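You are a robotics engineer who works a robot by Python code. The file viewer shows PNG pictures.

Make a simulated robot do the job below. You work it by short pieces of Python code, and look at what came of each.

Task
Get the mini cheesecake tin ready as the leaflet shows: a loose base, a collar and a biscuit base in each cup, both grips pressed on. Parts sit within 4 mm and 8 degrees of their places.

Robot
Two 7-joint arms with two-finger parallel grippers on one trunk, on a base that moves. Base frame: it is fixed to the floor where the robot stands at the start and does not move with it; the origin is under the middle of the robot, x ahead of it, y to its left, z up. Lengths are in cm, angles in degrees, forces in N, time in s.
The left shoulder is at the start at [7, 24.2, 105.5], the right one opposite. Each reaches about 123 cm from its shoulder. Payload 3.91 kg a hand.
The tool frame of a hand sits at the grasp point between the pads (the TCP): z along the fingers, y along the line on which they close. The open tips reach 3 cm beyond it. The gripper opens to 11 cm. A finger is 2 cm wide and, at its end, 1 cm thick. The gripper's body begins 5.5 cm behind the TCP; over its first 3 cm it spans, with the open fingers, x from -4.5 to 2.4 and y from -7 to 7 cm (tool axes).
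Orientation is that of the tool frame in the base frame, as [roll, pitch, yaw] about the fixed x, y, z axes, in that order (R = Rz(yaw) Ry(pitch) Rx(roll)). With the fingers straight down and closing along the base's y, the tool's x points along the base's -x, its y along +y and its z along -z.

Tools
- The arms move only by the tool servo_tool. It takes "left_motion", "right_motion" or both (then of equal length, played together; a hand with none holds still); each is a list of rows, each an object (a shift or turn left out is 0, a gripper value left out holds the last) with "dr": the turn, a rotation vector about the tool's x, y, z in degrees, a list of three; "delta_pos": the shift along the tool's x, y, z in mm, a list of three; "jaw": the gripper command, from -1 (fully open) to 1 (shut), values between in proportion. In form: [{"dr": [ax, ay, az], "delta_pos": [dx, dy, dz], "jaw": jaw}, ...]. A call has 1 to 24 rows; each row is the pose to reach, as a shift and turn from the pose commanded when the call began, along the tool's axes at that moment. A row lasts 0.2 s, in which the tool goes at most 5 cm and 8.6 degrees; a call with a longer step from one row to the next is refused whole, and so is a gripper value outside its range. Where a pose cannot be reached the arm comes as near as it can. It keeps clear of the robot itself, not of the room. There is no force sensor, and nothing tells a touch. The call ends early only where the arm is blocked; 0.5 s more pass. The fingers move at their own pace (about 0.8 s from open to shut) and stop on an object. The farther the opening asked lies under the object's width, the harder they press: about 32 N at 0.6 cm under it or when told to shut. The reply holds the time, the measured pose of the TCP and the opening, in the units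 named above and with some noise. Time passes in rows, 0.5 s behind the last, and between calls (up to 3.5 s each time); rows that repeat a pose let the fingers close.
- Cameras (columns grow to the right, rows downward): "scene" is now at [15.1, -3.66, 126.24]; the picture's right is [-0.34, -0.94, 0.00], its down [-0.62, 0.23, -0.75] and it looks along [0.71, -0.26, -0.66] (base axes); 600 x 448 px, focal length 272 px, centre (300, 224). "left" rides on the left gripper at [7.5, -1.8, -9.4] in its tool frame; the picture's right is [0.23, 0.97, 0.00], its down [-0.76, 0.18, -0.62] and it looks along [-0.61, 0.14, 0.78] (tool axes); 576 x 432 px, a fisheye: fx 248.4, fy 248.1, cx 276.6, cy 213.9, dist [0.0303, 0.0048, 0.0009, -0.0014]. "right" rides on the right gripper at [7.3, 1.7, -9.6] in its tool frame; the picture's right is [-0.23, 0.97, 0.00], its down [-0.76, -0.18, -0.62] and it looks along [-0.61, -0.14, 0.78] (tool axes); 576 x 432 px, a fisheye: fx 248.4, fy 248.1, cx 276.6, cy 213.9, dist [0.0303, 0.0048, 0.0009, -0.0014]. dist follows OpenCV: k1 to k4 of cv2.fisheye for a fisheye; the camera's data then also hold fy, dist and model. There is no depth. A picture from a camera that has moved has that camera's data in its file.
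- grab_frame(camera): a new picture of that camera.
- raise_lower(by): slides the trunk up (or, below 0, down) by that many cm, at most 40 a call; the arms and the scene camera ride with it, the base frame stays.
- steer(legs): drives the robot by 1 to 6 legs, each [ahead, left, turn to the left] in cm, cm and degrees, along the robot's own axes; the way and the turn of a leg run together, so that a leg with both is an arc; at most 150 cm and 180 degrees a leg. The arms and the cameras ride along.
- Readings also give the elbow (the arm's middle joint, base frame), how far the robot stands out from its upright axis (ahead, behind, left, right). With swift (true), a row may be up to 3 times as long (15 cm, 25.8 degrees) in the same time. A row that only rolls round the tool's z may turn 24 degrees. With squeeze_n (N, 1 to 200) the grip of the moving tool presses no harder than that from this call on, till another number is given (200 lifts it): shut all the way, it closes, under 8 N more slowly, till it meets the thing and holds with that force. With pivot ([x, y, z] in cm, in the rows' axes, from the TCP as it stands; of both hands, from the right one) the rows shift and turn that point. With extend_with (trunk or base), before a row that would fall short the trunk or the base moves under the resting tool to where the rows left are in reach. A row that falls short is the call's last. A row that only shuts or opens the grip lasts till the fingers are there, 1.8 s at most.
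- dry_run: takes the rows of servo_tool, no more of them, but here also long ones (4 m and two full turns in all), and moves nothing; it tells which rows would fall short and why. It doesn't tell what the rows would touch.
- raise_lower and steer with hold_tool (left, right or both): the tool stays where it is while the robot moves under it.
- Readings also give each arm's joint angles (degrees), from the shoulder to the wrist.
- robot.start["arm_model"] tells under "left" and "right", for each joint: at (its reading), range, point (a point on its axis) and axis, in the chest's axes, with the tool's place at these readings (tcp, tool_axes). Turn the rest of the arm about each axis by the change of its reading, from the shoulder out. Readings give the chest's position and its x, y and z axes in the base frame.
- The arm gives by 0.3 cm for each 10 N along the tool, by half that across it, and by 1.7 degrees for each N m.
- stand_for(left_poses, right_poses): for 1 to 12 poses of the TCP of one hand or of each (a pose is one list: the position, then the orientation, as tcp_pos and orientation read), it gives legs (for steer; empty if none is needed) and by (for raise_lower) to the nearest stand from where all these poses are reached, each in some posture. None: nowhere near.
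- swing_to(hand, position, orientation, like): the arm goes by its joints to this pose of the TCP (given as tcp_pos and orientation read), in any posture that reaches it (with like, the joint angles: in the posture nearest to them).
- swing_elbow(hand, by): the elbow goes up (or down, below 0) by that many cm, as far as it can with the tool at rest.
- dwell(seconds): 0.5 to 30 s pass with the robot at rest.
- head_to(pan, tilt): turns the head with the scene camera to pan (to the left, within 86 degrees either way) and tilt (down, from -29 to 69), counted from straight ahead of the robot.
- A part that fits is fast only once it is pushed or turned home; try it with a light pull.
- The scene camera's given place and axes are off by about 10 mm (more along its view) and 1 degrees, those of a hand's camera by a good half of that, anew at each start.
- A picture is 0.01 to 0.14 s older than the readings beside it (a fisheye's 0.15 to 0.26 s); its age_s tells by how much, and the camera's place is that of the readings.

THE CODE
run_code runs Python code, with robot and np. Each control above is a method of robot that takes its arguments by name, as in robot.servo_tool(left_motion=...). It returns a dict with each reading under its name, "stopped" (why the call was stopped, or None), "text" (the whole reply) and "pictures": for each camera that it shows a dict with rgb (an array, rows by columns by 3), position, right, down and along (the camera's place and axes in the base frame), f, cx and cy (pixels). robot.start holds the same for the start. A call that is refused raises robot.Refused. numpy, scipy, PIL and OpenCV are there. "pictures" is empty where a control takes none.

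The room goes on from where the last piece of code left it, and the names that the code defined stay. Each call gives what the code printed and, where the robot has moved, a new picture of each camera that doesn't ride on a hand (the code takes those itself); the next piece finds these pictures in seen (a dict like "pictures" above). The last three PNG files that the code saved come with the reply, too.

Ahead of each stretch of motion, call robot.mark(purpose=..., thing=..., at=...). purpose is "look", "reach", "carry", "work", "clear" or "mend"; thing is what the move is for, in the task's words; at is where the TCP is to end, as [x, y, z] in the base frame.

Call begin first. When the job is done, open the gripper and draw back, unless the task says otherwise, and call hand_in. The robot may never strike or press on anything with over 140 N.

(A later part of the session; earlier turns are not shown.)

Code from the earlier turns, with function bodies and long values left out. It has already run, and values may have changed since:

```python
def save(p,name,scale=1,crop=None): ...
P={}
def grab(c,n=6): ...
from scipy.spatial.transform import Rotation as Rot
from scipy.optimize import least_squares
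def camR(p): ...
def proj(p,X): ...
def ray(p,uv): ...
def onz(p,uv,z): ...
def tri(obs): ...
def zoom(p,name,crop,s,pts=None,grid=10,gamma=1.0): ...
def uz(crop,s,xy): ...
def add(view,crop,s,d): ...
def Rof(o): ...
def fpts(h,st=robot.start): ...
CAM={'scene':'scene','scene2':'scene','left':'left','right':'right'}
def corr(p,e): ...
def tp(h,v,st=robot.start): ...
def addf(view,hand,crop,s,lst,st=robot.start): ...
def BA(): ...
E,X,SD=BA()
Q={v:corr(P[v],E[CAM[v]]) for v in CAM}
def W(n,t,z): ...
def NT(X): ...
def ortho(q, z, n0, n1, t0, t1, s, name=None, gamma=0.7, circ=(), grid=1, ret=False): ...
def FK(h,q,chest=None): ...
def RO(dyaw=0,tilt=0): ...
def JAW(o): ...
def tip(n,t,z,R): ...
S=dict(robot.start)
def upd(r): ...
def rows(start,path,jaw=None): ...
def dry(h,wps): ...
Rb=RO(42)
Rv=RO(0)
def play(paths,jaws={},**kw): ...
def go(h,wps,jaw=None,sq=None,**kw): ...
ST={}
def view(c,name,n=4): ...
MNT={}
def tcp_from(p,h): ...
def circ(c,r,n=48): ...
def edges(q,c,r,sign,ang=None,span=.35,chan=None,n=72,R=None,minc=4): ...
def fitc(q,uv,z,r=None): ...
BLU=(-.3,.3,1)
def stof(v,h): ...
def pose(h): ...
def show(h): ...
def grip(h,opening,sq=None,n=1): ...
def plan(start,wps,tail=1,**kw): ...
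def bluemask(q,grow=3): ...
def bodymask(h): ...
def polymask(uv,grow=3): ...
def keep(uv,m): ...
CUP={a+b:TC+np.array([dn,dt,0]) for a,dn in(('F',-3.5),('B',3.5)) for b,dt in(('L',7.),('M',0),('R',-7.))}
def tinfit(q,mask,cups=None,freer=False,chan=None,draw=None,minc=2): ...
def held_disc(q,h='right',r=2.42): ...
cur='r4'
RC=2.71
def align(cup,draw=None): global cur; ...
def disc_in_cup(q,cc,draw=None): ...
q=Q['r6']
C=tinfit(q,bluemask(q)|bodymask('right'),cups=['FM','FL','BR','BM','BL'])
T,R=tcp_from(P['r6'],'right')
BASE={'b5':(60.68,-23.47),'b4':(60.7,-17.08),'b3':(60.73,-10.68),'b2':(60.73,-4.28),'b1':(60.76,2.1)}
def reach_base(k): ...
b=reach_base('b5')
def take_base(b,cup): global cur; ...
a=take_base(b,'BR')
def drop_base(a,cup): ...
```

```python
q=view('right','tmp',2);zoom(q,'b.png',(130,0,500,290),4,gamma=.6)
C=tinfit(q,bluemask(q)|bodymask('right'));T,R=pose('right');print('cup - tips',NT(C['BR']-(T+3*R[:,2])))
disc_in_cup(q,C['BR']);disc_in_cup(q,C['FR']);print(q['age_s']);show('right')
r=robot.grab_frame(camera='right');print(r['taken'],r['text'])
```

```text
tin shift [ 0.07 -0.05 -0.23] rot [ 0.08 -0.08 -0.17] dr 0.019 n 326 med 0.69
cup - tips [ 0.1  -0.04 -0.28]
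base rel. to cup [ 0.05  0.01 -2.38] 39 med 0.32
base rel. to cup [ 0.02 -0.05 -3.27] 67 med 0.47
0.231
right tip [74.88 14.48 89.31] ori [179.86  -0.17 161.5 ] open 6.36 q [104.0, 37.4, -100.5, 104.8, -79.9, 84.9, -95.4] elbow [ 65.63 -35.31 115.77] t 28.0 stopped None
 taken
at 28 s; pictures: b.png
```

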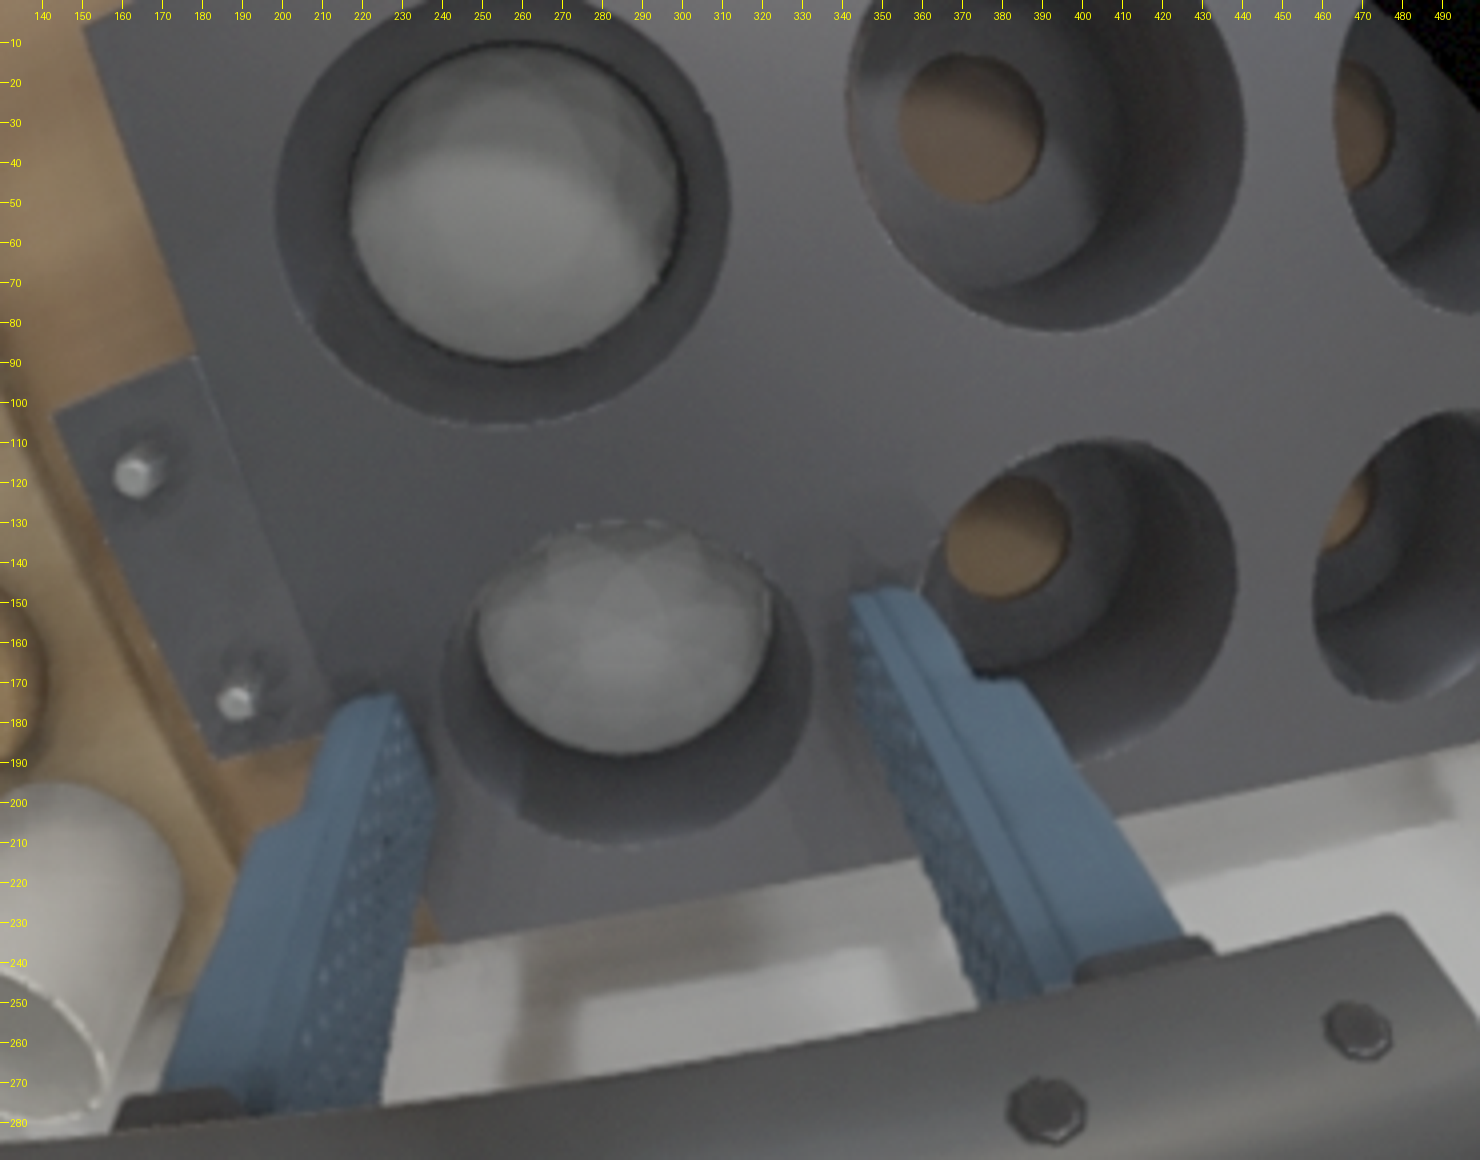

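```python
upd(robot.dwell(seconds=.5))
q=view('right','tmp',2)
C=tinfit(q,bluemask(q)|bodymask('right'));T,R=pose('right');print('cup - tips',NT(C['BR']-(T+3*R[:,2])))
disc_in_cup(q,C['BR']);disc_in_cup(q,C['FR']);show('right');print(NT(S['right_tcp_pos']))
```

```text
tin shift [ 0.07 -0.05 -0.23] rot [ 0.08 -0.07 -0.15] dr 0.020 n 321 med 0.66
cup - tips [ 0.09 -0.04 -0.28]
base rel. to cup [ 0.14 -0.02 -3.12] 40 med 0.32
base rel. to cup [ 0.02 -0.05 -3.28] 67 med 0.42
right tip [74.89 14.48 89.31] ori [179.86  -0.17 161.5 ] open 6.36 q [104.0, 37.4, -100.5, 104.8, -79.9, 84.9, -95.4] elbow [ 65.63 -35.31 115.77] t 28.5 stopped None
[74.86 14.5  92.64]
at 29 s; pictures: scene
```

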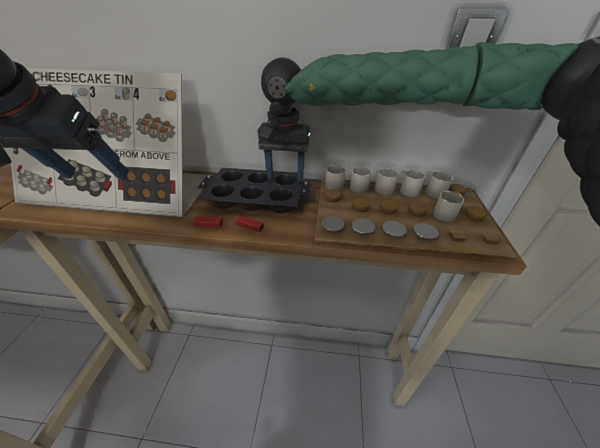

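```python
def pose(h): return np.array(S[h+'_tcp_pos'],float),Rof(S[h+'_orientation'])
def view(c,name,n=2):
    p=grab(c,n)
    if c!='scene':
        T,R=pose(c);p['given']=p['position'];p['position']=T+R@MNT[c][0];p['right'],p['down'],p['along']=(R@MNT[c][1]).T
    P[name]=p;CAM[name]=c;ST[name]=dict(S);Q[name]=corr(p,E[c]);return Q[name]
q=view('right','tmp');C=tinfit(q,bluemask(q)|bodymask('right'))
def rest(s=.5): upd(robot.dwell(seconds=s))
def reach_base(k):
    n,t=BASE[k];T,R=pose('right');a=NT(T+3*R[:,2])
    robot.mark(purpose="reach",thing="loose base",at=list(tip(n,t,87.25,Rb)))
    go('right',[(tip(a[0]-1,a[1]-1,93.5,Rv),Rv),(tip(n+.5,t+1.5,93.,Rb),Rb),(tip(n,t,89.3,Rb),Rb)],jaw=JAW(6.4),v=22,blend=4,tail=2)
    q=view('right','tmp',2);m=bluemask(q)|bodymask('right')
    uv=keep(edges(q,W(n,t,87.7),2.42,-1,span=.6,chan=BLU),m)
    f=lambda x:(np.linalg.norm(onz(q,uv,x[2])-x,axis=1)-2.42)/.02
    s=least_squares(lambda x:np.arcsinh(f(x)),W(n,t,87.7));print('base',NT(s.x),len(uv),'med %.2f'%np.median(np.abs(f(s.x))))
    assert np.abs(NT(s.x)-[n,t,87.7]).max()<.5
    return NT(s.x)
def take_base(b,cup):
    global cur
    tg=tip(b[0],b[1],b[2]-.42,Rb)
    go('right',[(tg,Rb)],v=10,tail=0)
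    grip('right',0,15);print('opening',S['right_opening'])
    cur='tmp';q=view('right',cur,2);dt,T,R=held_disc(q)
    if not(4.5<S['right_opening']<4.9 and abs(dt[0])<.4 and 2.2<dt[2]<2.8):
        zoom(q,'a.png',(130,40,500,290),4,gamma=.7);print('CHECK GRASP');return None
    c=CUP[cup]+np.array([.03,-.05,0])
    robot.mark(purpose="carry",thing="loose base",at=list(tip(c[0],c[1],89.5,Rv)))
    go('right',[(tip(b[0],b[1],93.,Rb),Rb),(tip(c[0]-1.5,c[1]-3,93.,Rv),Rv),(tip(c[0],c[1],90.3,Rv),Rv)],v=22,blend=4,tail=2)
    return align(cup,'a.png')
def nudge(h,d,v=6,tail=2,jaw=None,sq=None):
    T,R=pose(h);return go(h,[(T+W(*d),R)],v=v,tail=tail,jaw=jaw,sq=sq)
def drop_base(a,cup):
    for i in range(2):
        dt,cc,err,gap=a
        nudge('right',(err[0],err[1],min(0,-(gap-.2))))
        a=align(cup)
        if np.hypot(*a[2][:2])<.15 and a[3]<.55: break
    else:
        print('NOT ALIGNED');return False
    robot.mark(purpose="clear",thing="loose base",at=list(pose('right')[0]))
    grip('right',6.4,n=2)
    q=view('right','rel_'+cup,2);zoom(q,'b.png',(130,0,500,290),3,gamma=.6)
    C=tinfit(q,bluemask(q)|bodymask('right'));T,R=pose('right');print('cup - tips',NT(C[cup]-(T+3*R[:,2])))
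    d=disc_in_cup(q,C[cup]);return abs(d[2]-C[cup][2]+3.1)<.3
b=reach_base('b4');a=take_base(b,'BM')
if a: print(drop_base(a,'BM'))
```

```text
tin shift [ 0.06 -0.01  0.1 ] rot [ 0.15 -0.06 -0.35] dr 0.020 n 322 med 0.64
right tip [ 60.64 -17.09  89.21] ori [ 179.6   -0.2 -156.3] open 6.36 q [106.5, 76.8, -99.2, 135.7, -82.6, 91.8, -145.0] elbow [ 45.32 -65.28 109.31] t 32.3 stopped None
base [ 60.61 -17.05  87.85] 72 med 0.37
right tip [ 60.67 -16.95  87.44] ori [-179.7    0.  -156.3] open 6.36 q [106.9, 76.7, -102.1, 136.2, -84.9, 90.2, -144.6] elbow [ 45.45 -65.09 109.61] t 33.7 stopped None
opening 4.63
disc in tool [ 0.05  0.01  2.66 -0.32] 71 med 0.81
right tip [75.18 21.35 90.23] ori [-179.9    0.2  161.3] open 4.63 q [103.3, 30.2, -99.7, 99.0, -79.6, 85.1, -93.9] elbow [ 66.93 -28.54 116.33] t 39.5 stopped None
disc in tool [ 0.04  0.02  2.67 -0.91] 60 med 0.41
tin shift [ 0.11 -0.23  0.08] rot [ 0.32  0.02 -0.42] dr 0.012 n 299 med 0.99
cup - disc [-0.11 -0.13 -1.22] tip gap 0.89
right tip [75.03 21.11 89.54] ori [-179.9    0.2  161.4] open 4.63 q [103.0, 30.4, -99.9, 99.4, -80.1, 84.8, -93.7] elbow [ 66.94 -28.85 116.29] t 40.4 stopped None
disc in tool [ 0.03  0.01  2.69 -1.07] 63 med 0.46
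tin shift [ 0.03 -0.08  0.06] rot [ 0.28 -0.05 -0.29] dr 0.016 n 295 med 0.93
cup - disc [-0.04  0.27 -0.52] tip gap 0.21
right tip [75.05 21.5  89.41] ori [-179.9    0.2  161.4] open 4.63 q [102.9, 30.1, -99.9, 99.2, -80.1, 84.8, -93.6] elbow [ 66.82 -28.19 116.07] t 41.1 stopped None
disc in tool [ 0.02  0.01  2.69 -1.11] 62 med 0.35
tin shift [ 0.13 -0.05 -0.02] rot [ 0.39 -0.05 -0.33] dr 0.012 n 296 med 1.06
cup - disc [ 0.03 -0.09 -0.47] tip gap 0.17
tin shift [ 0.01 -0.08  0.05] rot [ 0.23 -0.13 -0.31] dr 0.020 n 307 med 0.78
cup - tips [ 0.   -0.04 -0.23]
base rel. to cup [ 0.02  0.04 -3.12] 40 med 0.35
True
at 42 s; pictures: scene, a.png, b.png
```

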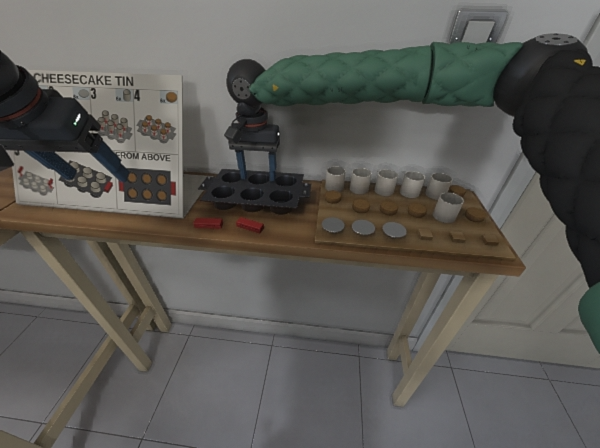

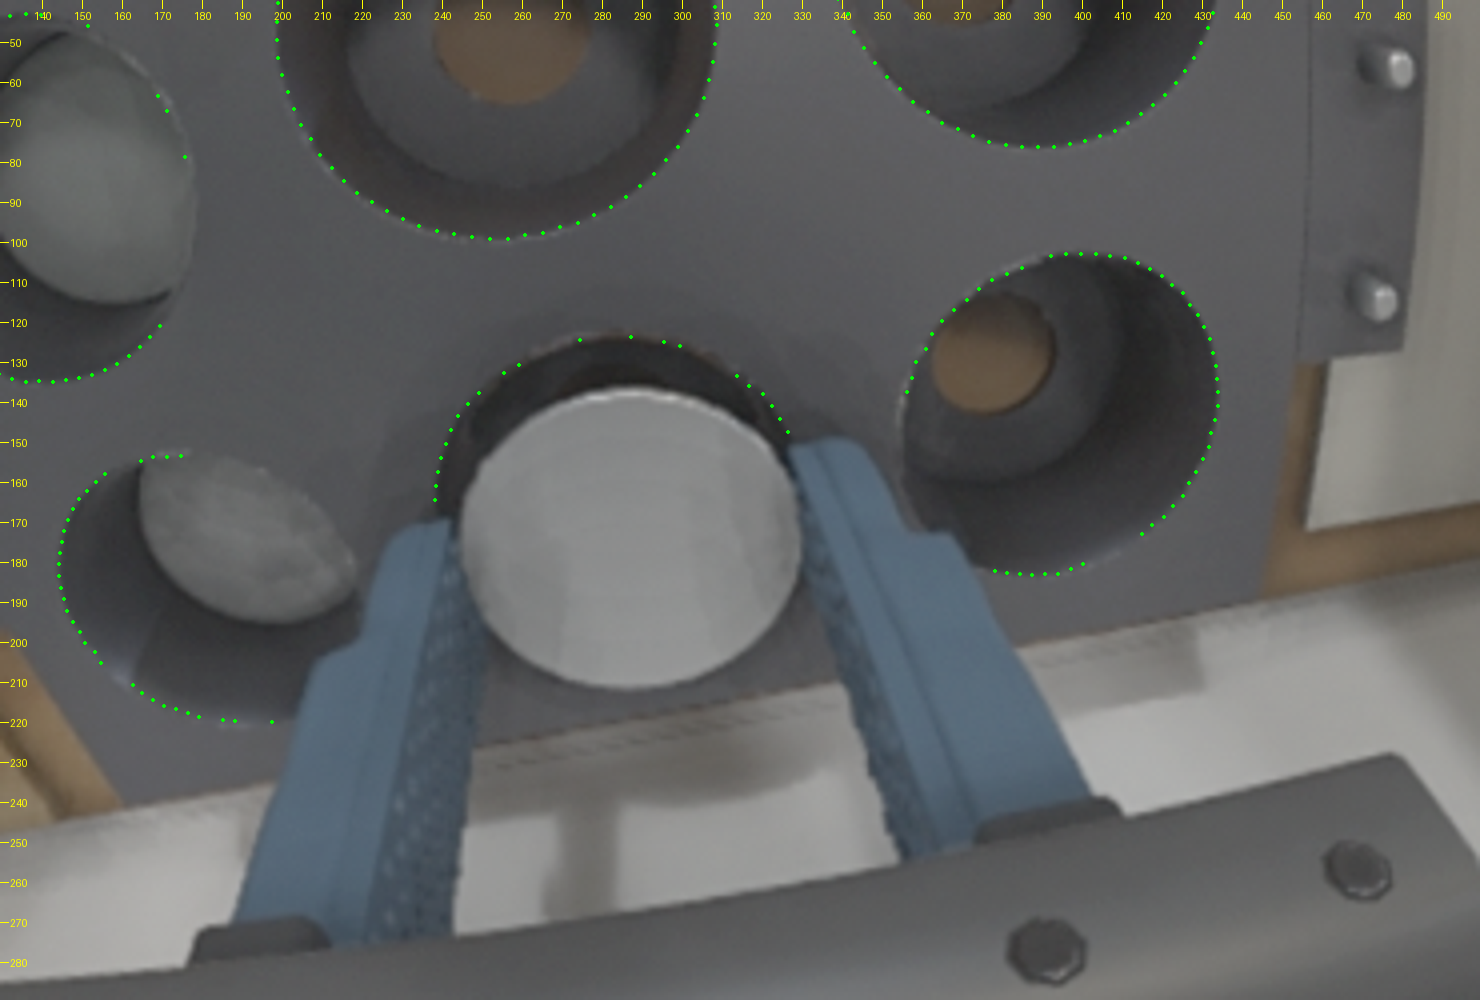

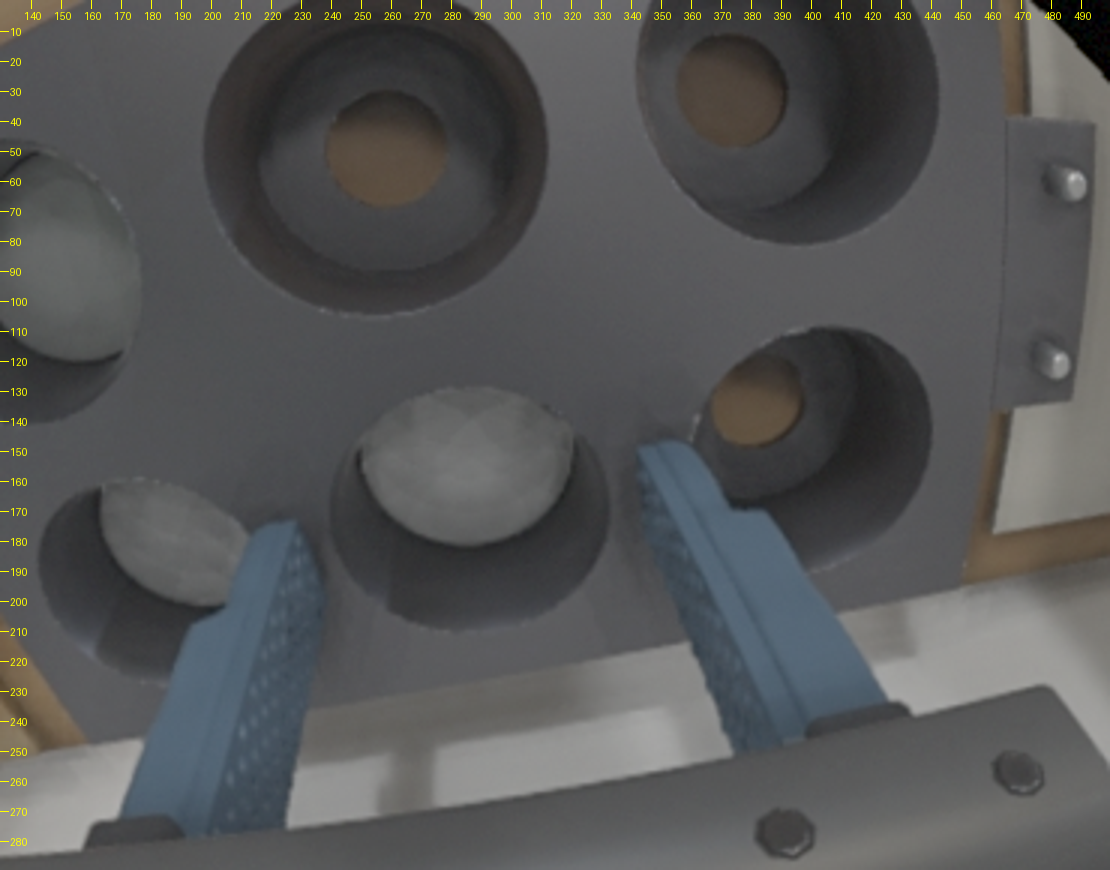

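```python
def H(T,R): M=np.eye(4);M[:3,:3]=R;M[:3,3]=T;return M
CH={h:[(np.eye(4),H(*pose(h)))] for h in('left','right')}   # (chain of commanded shifts, reading)
CUR={h:np.eye(4) for h in('left','right')}
def cmd(h):
    L=CH[h][-14:];Ci=np.linalg.inv(CUR[h]);M0=L[-1][1]@np.linalg.inv(L[-1][0])@CUR[h]
    def mk(x): return M0@H(x[:3],Rot.from_rotvec(x[3:]).as_matrix())
    def f(x):
        M=mk(x);o=[]
        for c,m in L:
            p=M@Ci@c;o+=[(p[:3,3]-m[:3,3])/.12,np.degrees(Rot.from_matrix(p[:3,:3].T@m[:3,:3]).as_rotvec())/.25]
        return np.concatenate(o)
    M=mk(least_squares(f,np.zeros(6),x_scale=[1,1,1,.02,.02,.02]).x);return M[:3,3],M[:3,:3]
def play(paths,jaws={},log=True,**kw):
    N=max(len(p) for p in paths.values());i=0;st={h:cmd(h) for h in paths}
    while i<N:
        a={}
        for h,p in paths.items():
            seg=[p[min(k,len(p)-1)] for k in range(i,min(N,i+24))]
            a[h+'_motion']=rows(st[h],seg,jaws.get(h));st[h]=seg[-1][:2]
        r=upd(robot.servo_tool(**a,**kw));i+=24
        for h in paths:
            l=a[h+'_motion'][-1];CUR[h]=CUR[h]@H(np.array(l['delta_pos'])/10,Rot.from_rotvec(np.radians(l['dr'])).as_matrix())
        if r['stopped']:
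            print('STOPPED',r['stopped'])
            for h in paths: CUR[h]=np.eye(4);CH[h]=[(np.eye(4),H(*pose(h)))]
            raise RuntimeError('stopped')
    if log:
        for h in paths: CH[h].append((CUR[h].copy(),H(*pose(h))))
    return r
def go(h,wps,jaw=None,sq=None,log=True,**kw):
    p=plan(cmd(h),wps,**kw)
    r=play({h:p},{h:jaw},log=log and kw.get('tail',1)>0,**({'squeeze_n':sq} if sq else {}));show(h);print('   read - aim',NT(pose(h)[0]-wps[-1][0]));return r
def drop_base(a,cup):
    dt,cc,err,gap=a
    go('right',[(cc+np.array([0,0,3.22])-Rv@np.array([dt[0],dt[1],0]),Rv)],v=6,tail=2)
    a=align(cup)
    if np.hypot(*a[2][:2])>.17:
        T,R=cmd('right');go('right',[(T+W(*(a[2][:2]*.7),0),R)],v=6,tail=2);a=align(cup)
        if np.hypot(*a[2][:2])>.17: print('NOT ALIGNED');return False
    robot.mark(purpose="clear",thing="loose base",at=list(pose('right')[0]))
    grip('right',6.4,n=2)
    q=view('right','rel_'+cup,2);zoom(q,'b.png',(130,0,500,290),3,gamma=.6)
    C=tinfit(q,bluemask(q)|bodymask('right'));T,R=pose('right');print('cup - tips',NT(C[cup]-(T+3*R[:,2])))
    d=disc_in_cup(q,C[cup]);return abs(d[2]-C[cup][2]+3.1)<.3
# clearance of the gripper's body to the leaflet, from the scene picture
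view('scene','tmp');T,R=pose('right')
zoom(P['tmp'],'c.png',(160,40,320,220),6,proj(Q['tmp'],[T+R@np.array([x,y,z]) for x,y,z in[(2.4,5.7,-5.5),(2.4,-5.7,-5.5),(-4.5,5.7,-5.5),(2.4,5.7,-10),(2.4,-5.7,-10),(-4.5,5.7,-10),(0,5.7,-19),(0,0,-19),(0,-5.7,-19),(0,7.7,-19)]]),gamma=.7)
```

```text
at 42 s; pictures: c.png
```

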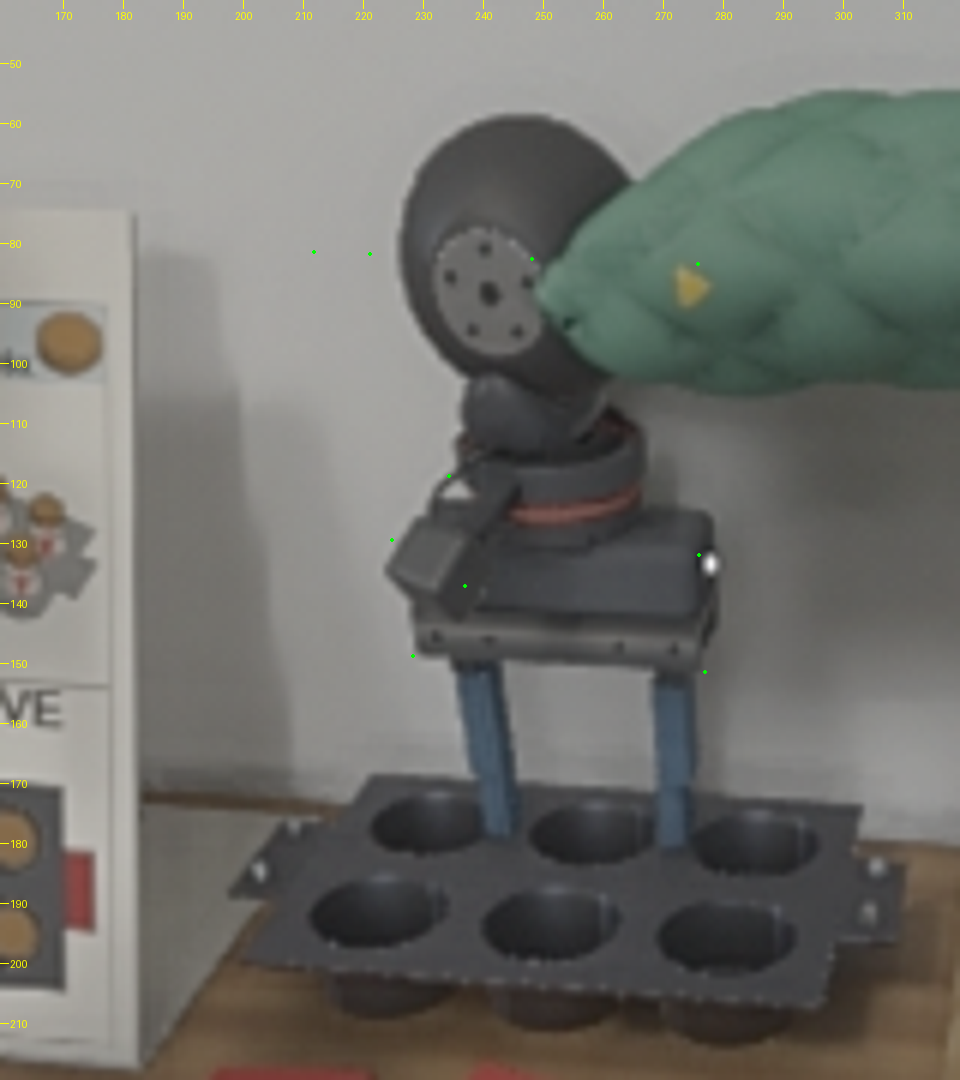

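```python
b=reach_base('b3');a=take_base(b,'BL')
if a: print(drop_base(a,'BL'))
```

```text
right tip [ 60.73 -10.61  89.19] ori [ 179.6   -0.3 -156.6] open 6.38 q [107.0, 68.4, -100.3, 134.5, -81.8, 89.4, -137.9] elbow [ 51.08 -60.15 111.46] t 46.0 stopped None
   read - aim [ 0.02  0.06 -0.11]
base [ 60.71 -10.67  87.86] 72 med 0.49
right tip [ 60.71 -10.84  87.44] ori [-180.     0.2 -156.5] open 6.38 q [105.4, 68.7, -100.9, 135.0, -84.1, 88.3, -137.7] elbow [ 50.99 -60.07 110.89] t 47.0 stopped None
   read - aim [-0.   -0.17  0.  ]
opening 4.7
disc in tool [-0.02  0.    2.63 -0.09] 72 med 0.53
right tip [75.1  28.45 90.31] ori [180.    0.4 161.7] open 4.7 q [102.8, 22.9, -99.2, 92.4, -79.0, 85.0, -93.5] elbow [ 67.37 -21.83 116.55] t 52.7 stopped None
   read - aim [0.11 0.   0.01]
disc in tool [-0.05  0.01  2.68 -1.15] 65 med 0.42
tin shift [ 0.16 -0.11  0.04] rot [ 0.51 -0.24 -0.37] dr 0.001 n 328 med 0.99
cup - disc [-0.01 -0.09 -1.25] tip gap 0.93
right tip [75.06 28.28 89.62] ori [180.    0.4 161.7] open 4.7 q [103.1, 22.9, -100.2, 92.6, -78.7, 84.1, -93.5] elbow [ 67.45 -21.7  116.28] t 53.6 stopped None
   read - aim [-0.05 -0.08  0.02]
disc in tool [-0.05  0.    2.68 -1.09] 64 med 0.46
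tin shift [ 0.03 -0.1   0.11] rot [ 0.35 -0.33 -0.33] dr 0.005 n 308 med 0.80
cup - disc [-0.11  0.1  -0.49] tip gap 0.17
tin shift [ 0.01 -0.03  0.07] rot [ 0.2  -0.29 -0.33] dr 0.007 n 335 med 0.92
cup - tips [-0.13  0.05 -0.31]
base rel. to cup [ 0.17 -0.06 -3.17] 41 med 0.33
True
at 55 s; pictures: scene, a.png, b.png
```

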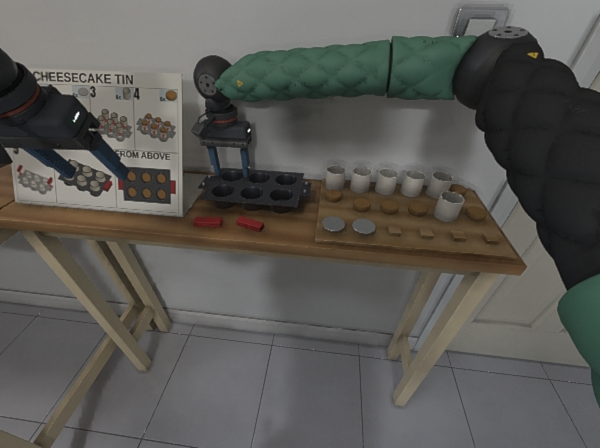

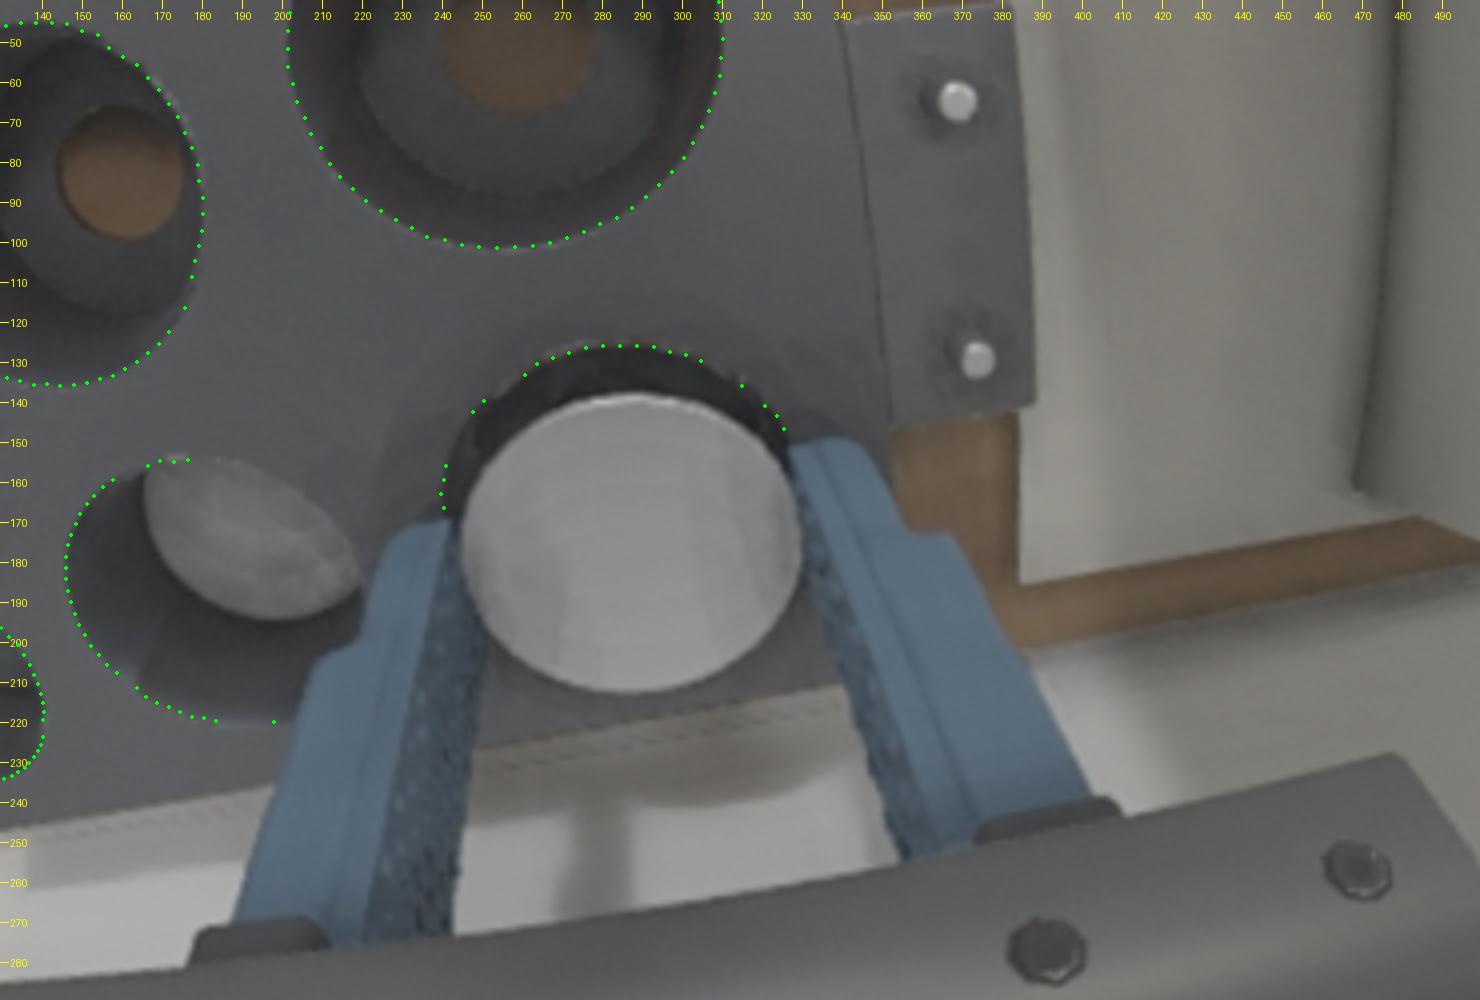

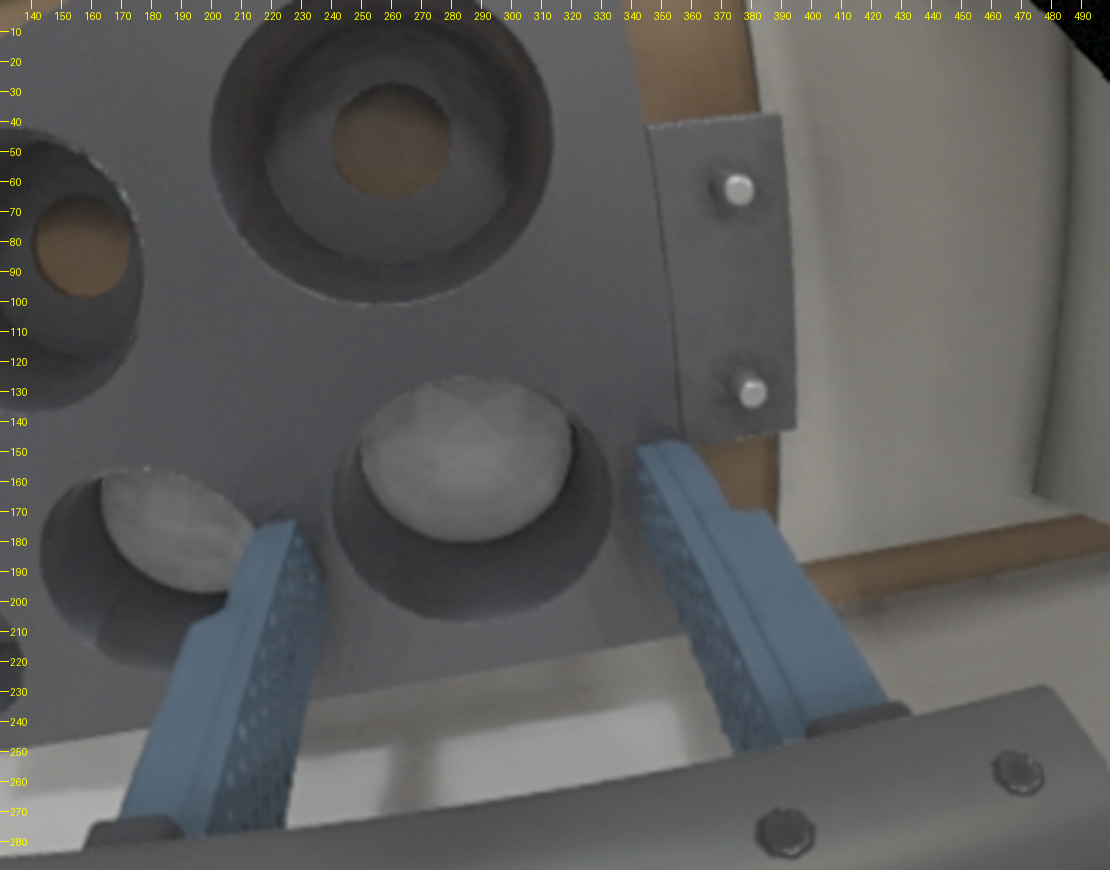

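```python
b=reach_base('b2');a=take_base(b,'FL');ok=a is not None and drop_base(a,'FL');print(ok)
if ok:
    b=reach_base('b1');a=take_base(b,'FM');ok=a is not None and drop_base(a,'FM');print(ok)
```

```text
right tip [60.65 -4.24 89.37] ori [ 180.     0.  -156.4] open 6.41 q [105.2, 60.4, -98.7, 132.6, -81.8, 88.2, -132.1] elbow [ 56.24 -54.42 112.7 ] t 58.2 stopped None
   read - aim [-0.08  0.04  0.07]
base [60.7  -4.26 87.79] 72 med 0.36
right tip [60.59 -4.38 87.39] ori [ 180.     0.  -156.4] open 6.41 q [103.4, 60.4, -99.3, 132.8, -83.9, 87.1, -131.8] elbow [ 56.51 -54.6  111.61] t 59.1 stopped None
   read - aim [-0.11 -0.12  0.02]
opening 4.67
disc in tool [-0.06  0.    2.57 -0.76] 71 med 0.43
right tip [67.98 28.4  90.42] ori [-179.9   -0.2  161.6] open 4.67 q [104.4, 23.1, -99.4, 100.6, -78.0, 83.9, -85.8] elbow [ 66.98 -21.99 117.45] t 64.4 stopped None
   read - aim [ 0.03 -0.04  0.12]
disc in tool [-0.07  0.01  2.6  -1.67] 64 med 0.47
tin shift [-0.   -0.22  0.11] rot [ 0.22 -0.19 -0.32] dr 0.005 n 250 med 0.66
cup - disc [-0.09 -0.11 -1.42] tip gap 1.02
right tip [67.92 28.31 89.64] ori [-179.9   -0.2  161.6] open 4.67 q [104.0, 23.3, -99.6, 101.0, -78.5, 83.6, -85.6] elbow [ 67.17 -21.96 116.94] t 65.3 stopped None
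   read - aim [0.04 0.02 0.02]
disc in tool [-0.08  0.01  2.62 -1.78] 66 med 0.48
tin shift [0.03 0.01 0.07] rot [ 0.18 -0.15 -0.33] dr 0.005 n 225 med 0.63
cup - disc [ 0.    0.21 -0.66] tip gap 0.27
right tip [67.9  28.37 89.47] ori [-179.9   -0.2  161.6] open 4.67 q [103.9, 23.1, -99.6, 100.8, -78.5, 83.6, -85.6] elbow [ 67.34 -22.18 116.72] t 66.0 stopped None
   read - aim [ 0.01 -0.07 -0.15]
disc in tool [-0.07  0.01  2.6  -1.61] 62 med 0.51
tin shift [-0.02 -0.1  -0.06] rot [ 0.18 -0.15 -0.33] dr 0.003 n 236 med 0.79
cup - disc [-0.03  0.05 -0.64] tip gap 0.24
tin shift [-0.03 -0.11  0.17] rot [ 0.19 -0.17 -0.27] dr 0.007 n 253 med 0.70
cup - tips [-0.02  0.03 -0.27]
base rel. to cup [ 0.12  0.01 -3.13] 40 med 0.32
True
right tip [60.82  1.97 89.27] ori [-179.8    0.1 -156.4] open 6.37 q [104.1, 52.5, -98.3, 129.5, -82.0, 86.9, -127.4] elbow [ 60.35 -48.59 114.08] t 70.0 stopped None
   read - aim [ 0.05 -0.12 -0.03]
base [60.81  2.11 87.78] 72 med 0.34
right tip [60.7   2.07 87.34] ori [-179.8    0.1 -156.3] open 6.37 q [102.6, 52.4, -98.9, 129.8, -84.0, 86.0, -127.1] elbow [ 60.33 -48.09 113.2 ] t 70.9 stopped None
   read - aim [-0.11 -0.04 -0.02]
opening 4.66
disc in tool [-0.02  0.01  2.63 -0.53] 71 med 0.60
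right tip [67.92 21.44 90.33] ori [179.9  -0.  161.7] open 4.66 q [104.9, 30.5, -99.7, 107.4, -78.8, 84.0, -86.3] elbow [ 66.38 -29.   116.96] t 75.9 stopped None
   read - aim [-0.04 -0.01  0.03]
disc in tool [-0.03  0.01  2.65 -1.33] 62 med 0.38
tin shift [-0.01 -0.07  0.11] rot [ 0.24 -0.22 -0.2 ] dr -0.003 n 207 med 0.81
cup - disc [-0.03 -0.01 -1.31] tip gap 0.96
right tip [67.88 21.45 89.65] ori [-180.     0.   161.7] open 4.66 q [104.5, 30.5, -100.0, 107.5, -79.3, 83.7, -86.2] elbow [ 66.54 -28.85 116.57] t 76.8 stopped None
   read - aim [-0.    0.01  0.06]
disc in tool [-0.05  0.01  2.67 -1.4 ] 63 med 0.44
tin shift [-0.02 -0.07  0.17] rot [ 0.4  -0.07 -0.03] dr -0.004 n 185 med 0.71
cup - disc [-0.02 -0.02 -0.54] tip gap 0.21
tin shift [-0.02 -0.04  0.14] rot [ 0.18 -0.11 -0.3 ] dr 0.005 n 195 med 0.77
cup - tips [ 0.05  0.01 -0.2 ]
base rel. to cup [ 0.01  0.   -3.08] 40 med 0.31
True
at 78 s; pictures: scene, a.png, b.png
```

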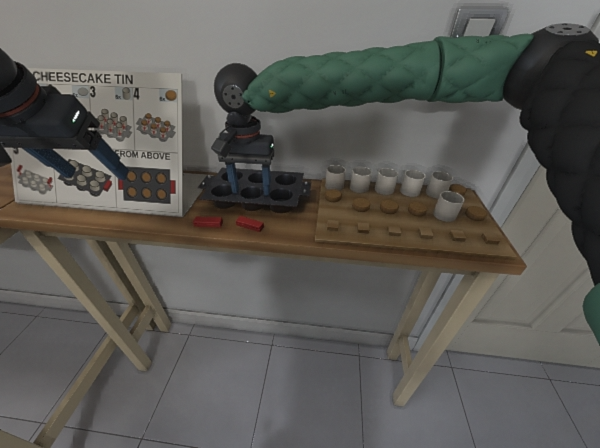

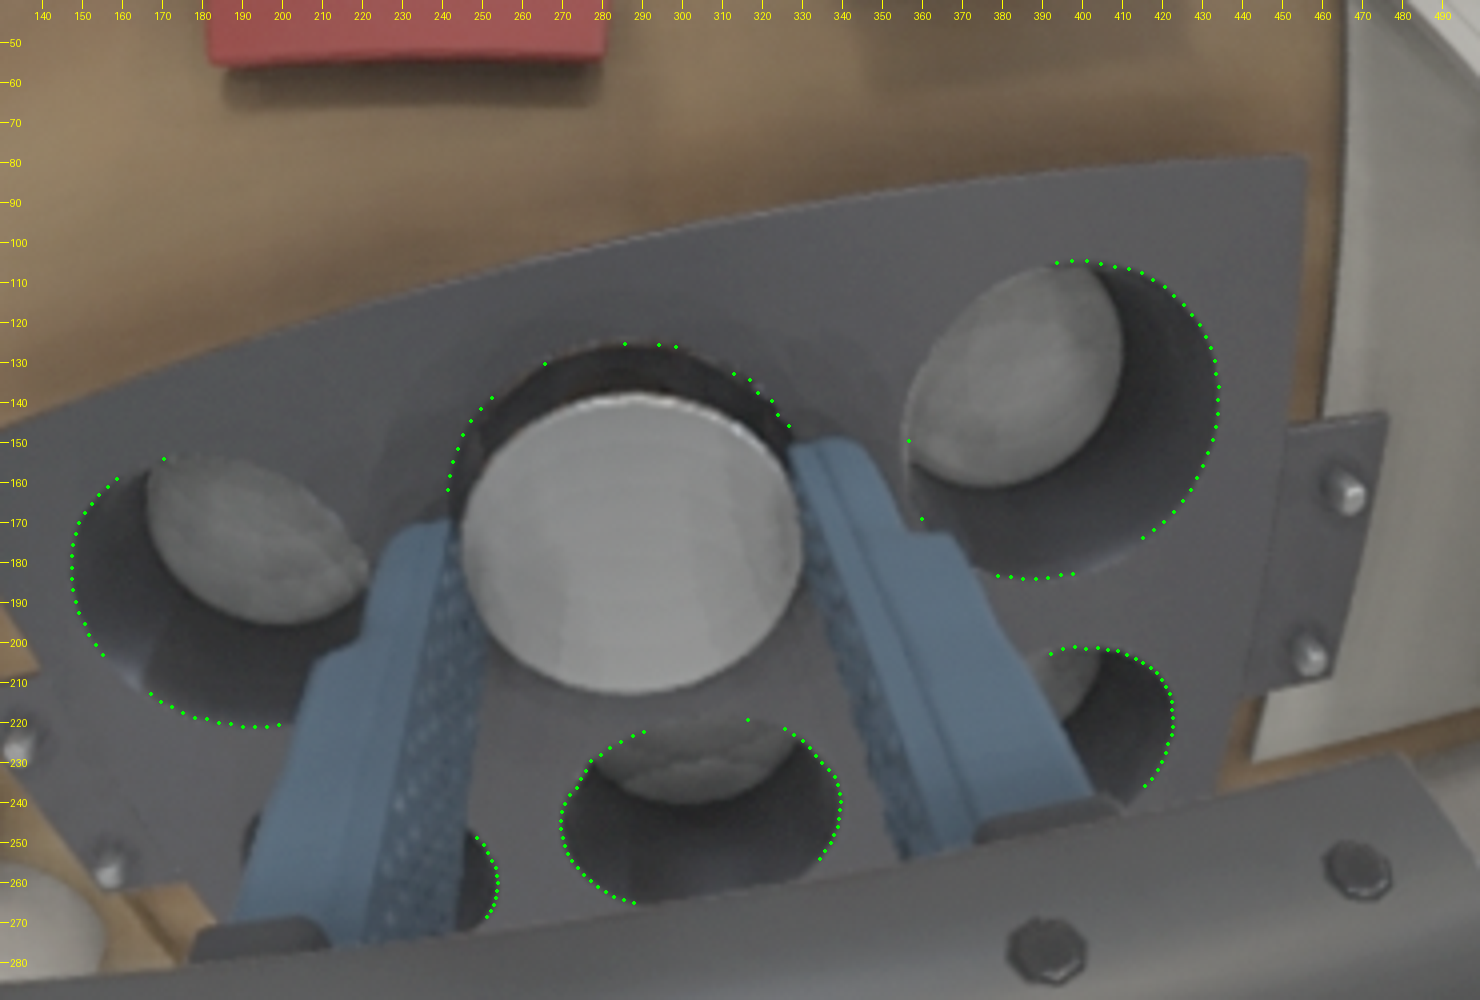

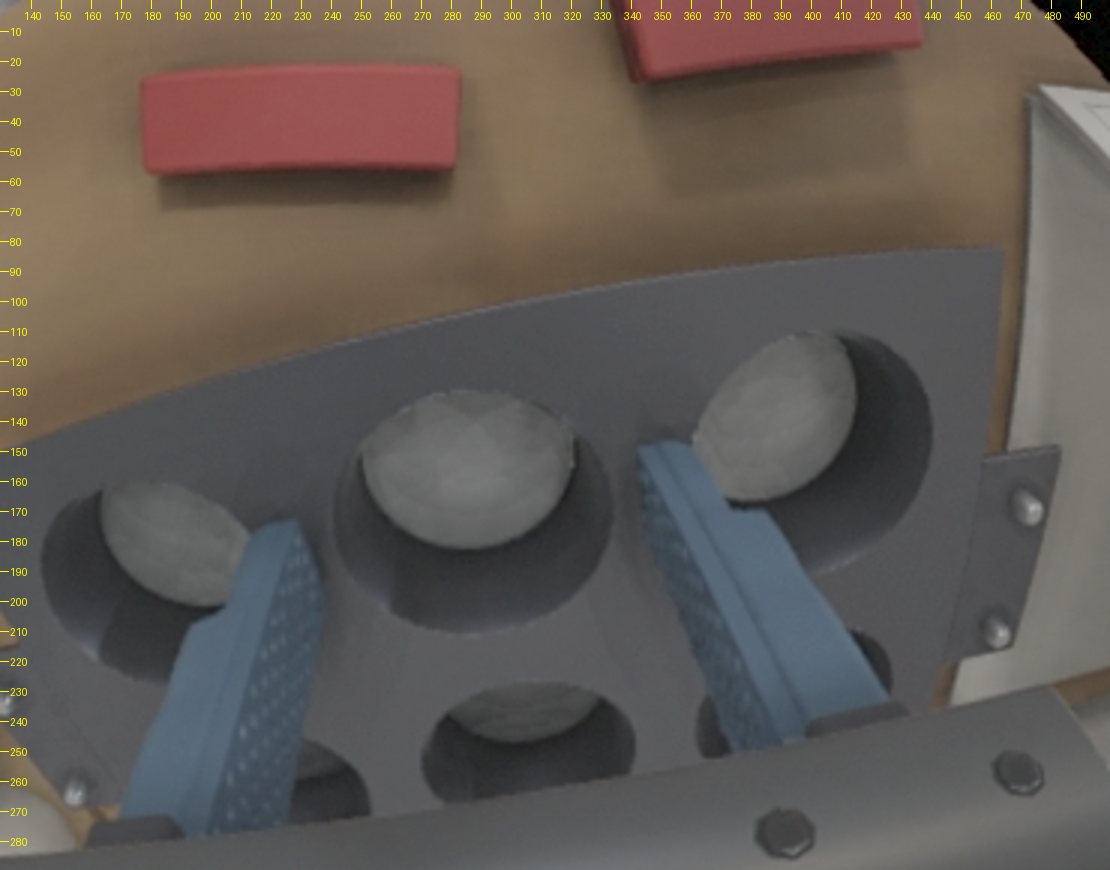

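```python
Rc=RO(0,15)
COL={'r1':(77.37,1.97),'r2':(77.36,-4.45),'r3':(77.4,-10.85),'r4':(77.42,-17.22),'r5':(77.4,-23.65),'r6':(68.25,-23.1)}
ZC=91.75
def reach_collar(k):
    n,t=COL[k];T,R=pose('right');a=NT(T+3*R[:,2])
    robot.mark(purpose="reach",thing="collar",at=list(tip(n+.15,t,ZC-1.3,Rc)))
    go('right',[(tip(a[0],a[1],95,R),R),(tip(n-.5,t+1,95.3,Rc),Rc),(tip(n+.15,t,ZC+1.2,Rc),Rc)],jaw=lambda u:JAW(5.5) if u>.6 else None,v=22,blend=3.5,tail=2)
    return view('right','col_'+k,3)
q=reach_collar('r1')
zoom(q,'a.png',(150,60,420,270),5,proj(q,np.vstack([circ(W(*COL[k],ZC),2.3,24) for k in('r1','r2')])),gamma=1)
```

```text
right tip [77.63  1.98 92.99] ori [179.9  15.  161.6] open 5.49 q [109.3, 50.9, -102.9, 115.9, -93.4, 84.5, -97.1] elbow [ 60.3  -47.18 116.83] t 80.9 stopped None
   read - aim [0.11 0.   0.04]
at 81 s; pictures: scene, a.png
```

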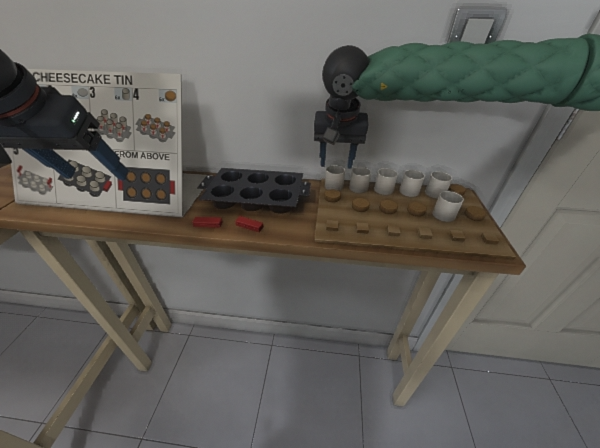

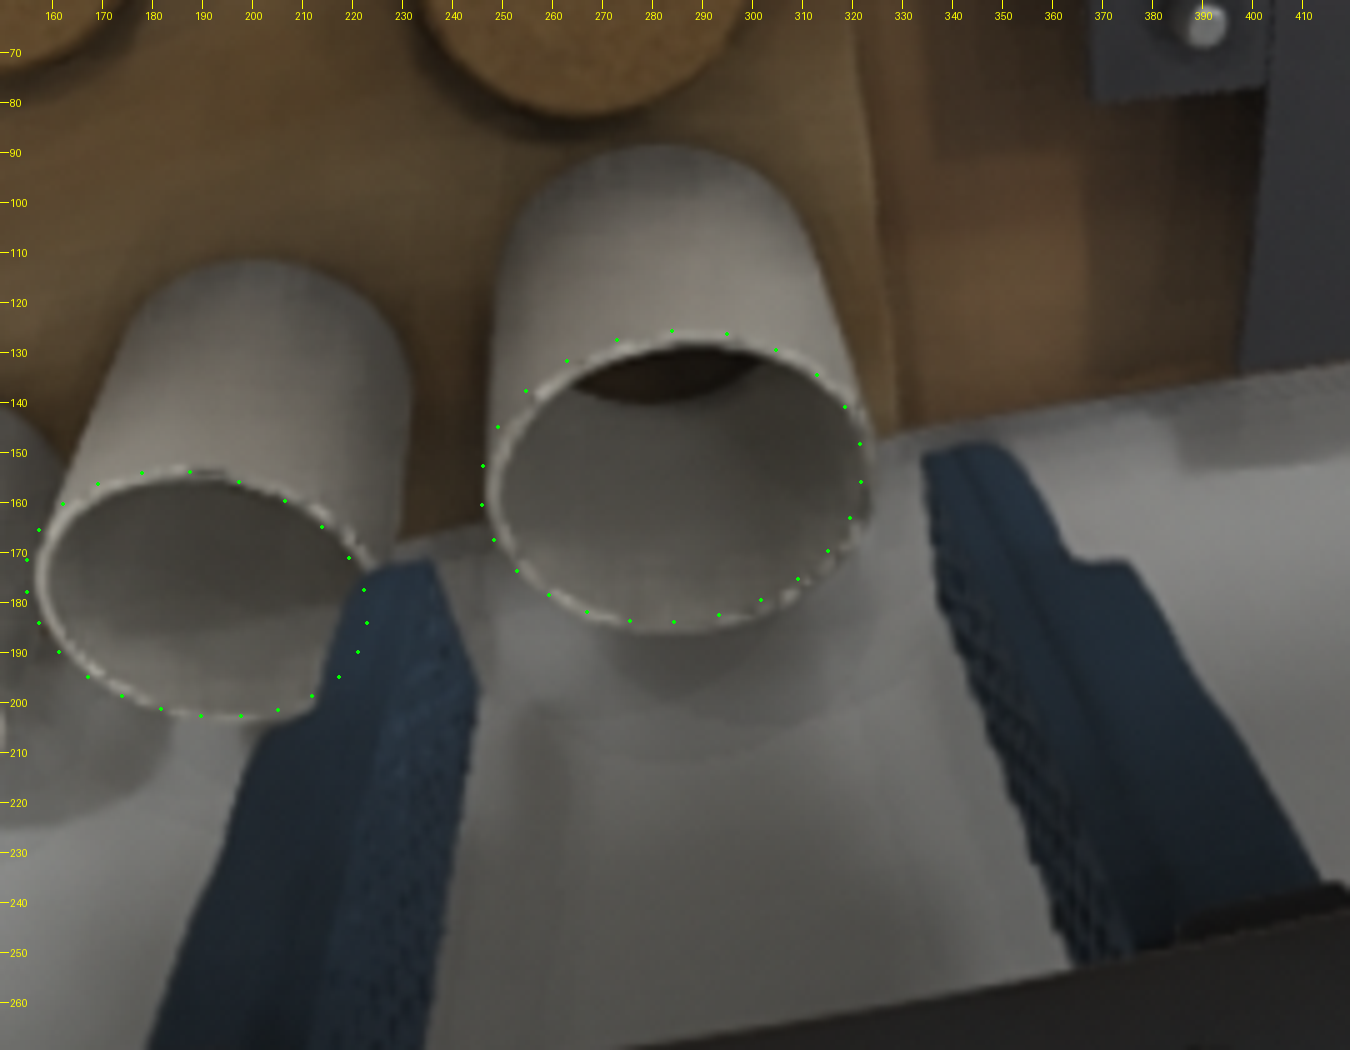

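```python
def near_angles(q,c,half=75,n=31):
    d=q['position']-c;return np.degrees(np.arctan2(d[1],d[0]))+np.linspace(-half,half,n)
m=bluemask(q,2)|bodymask('right');allp=[]
for k in('r1','r2'):
    c=W(*COL[k],ZC)+W(.1,.1,0)
    for sp in(.3,.15):
        uv=keep(edges(q,c,2.2,1,span=sp,minc=3),m);c,r,e,ok=fitc(q,uv,ZC)
    print(k,'inner',NT(c),r,e,ok.sum());allp.append(uv[ok])
    c2=c-[0,0,5.0];uv=keep(edges(q,c2,2.35,-1,ang=near_angles(q,c2,85),span=.3,chan=BLU,minc=2),m);c2,r,e,ok=fitc(q,uv,86.72);print('  foot',NT(c2),r,e,ok.sum());allp.append(uv[ok])
zoom(q,'a.png',(150,60,420,270),5,np.vstack(allp),gamma=1)
for v in('right','r1'):
    c=W(*COL['r6'],91.65)
    for sp in(.3,.2):
        uv=edges(Q[v],c,2.2,1,span=sp,minc=3);c,r,e,ok=fitc(Q[v],uv,91.65)
    print(v,NT(c),r,e,ok.sum())
```

```text
r1 inner [77.49  2.11 91.75] 2.1993516518432643 0.013871345282008285 61
  foot [77.59  2.13 86.72] 2.367875029872635 0.009903261788196449 31
r2 inner [77.43 -4.25 91.75] 2.1933489197502 0.009920334219714722 51
  foot [77.56 -4.3  86.72] 2.3861005990822104 0.007841494931183579 31
right [ 68.2  -23.19  91.65] 2.140587041512258 0.015033209287904414 72
r1 [ 68.12 -23.14  91.65] 2.179196011837609 0.010471859229829628 72
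at 81 s; pictures: a.png
```

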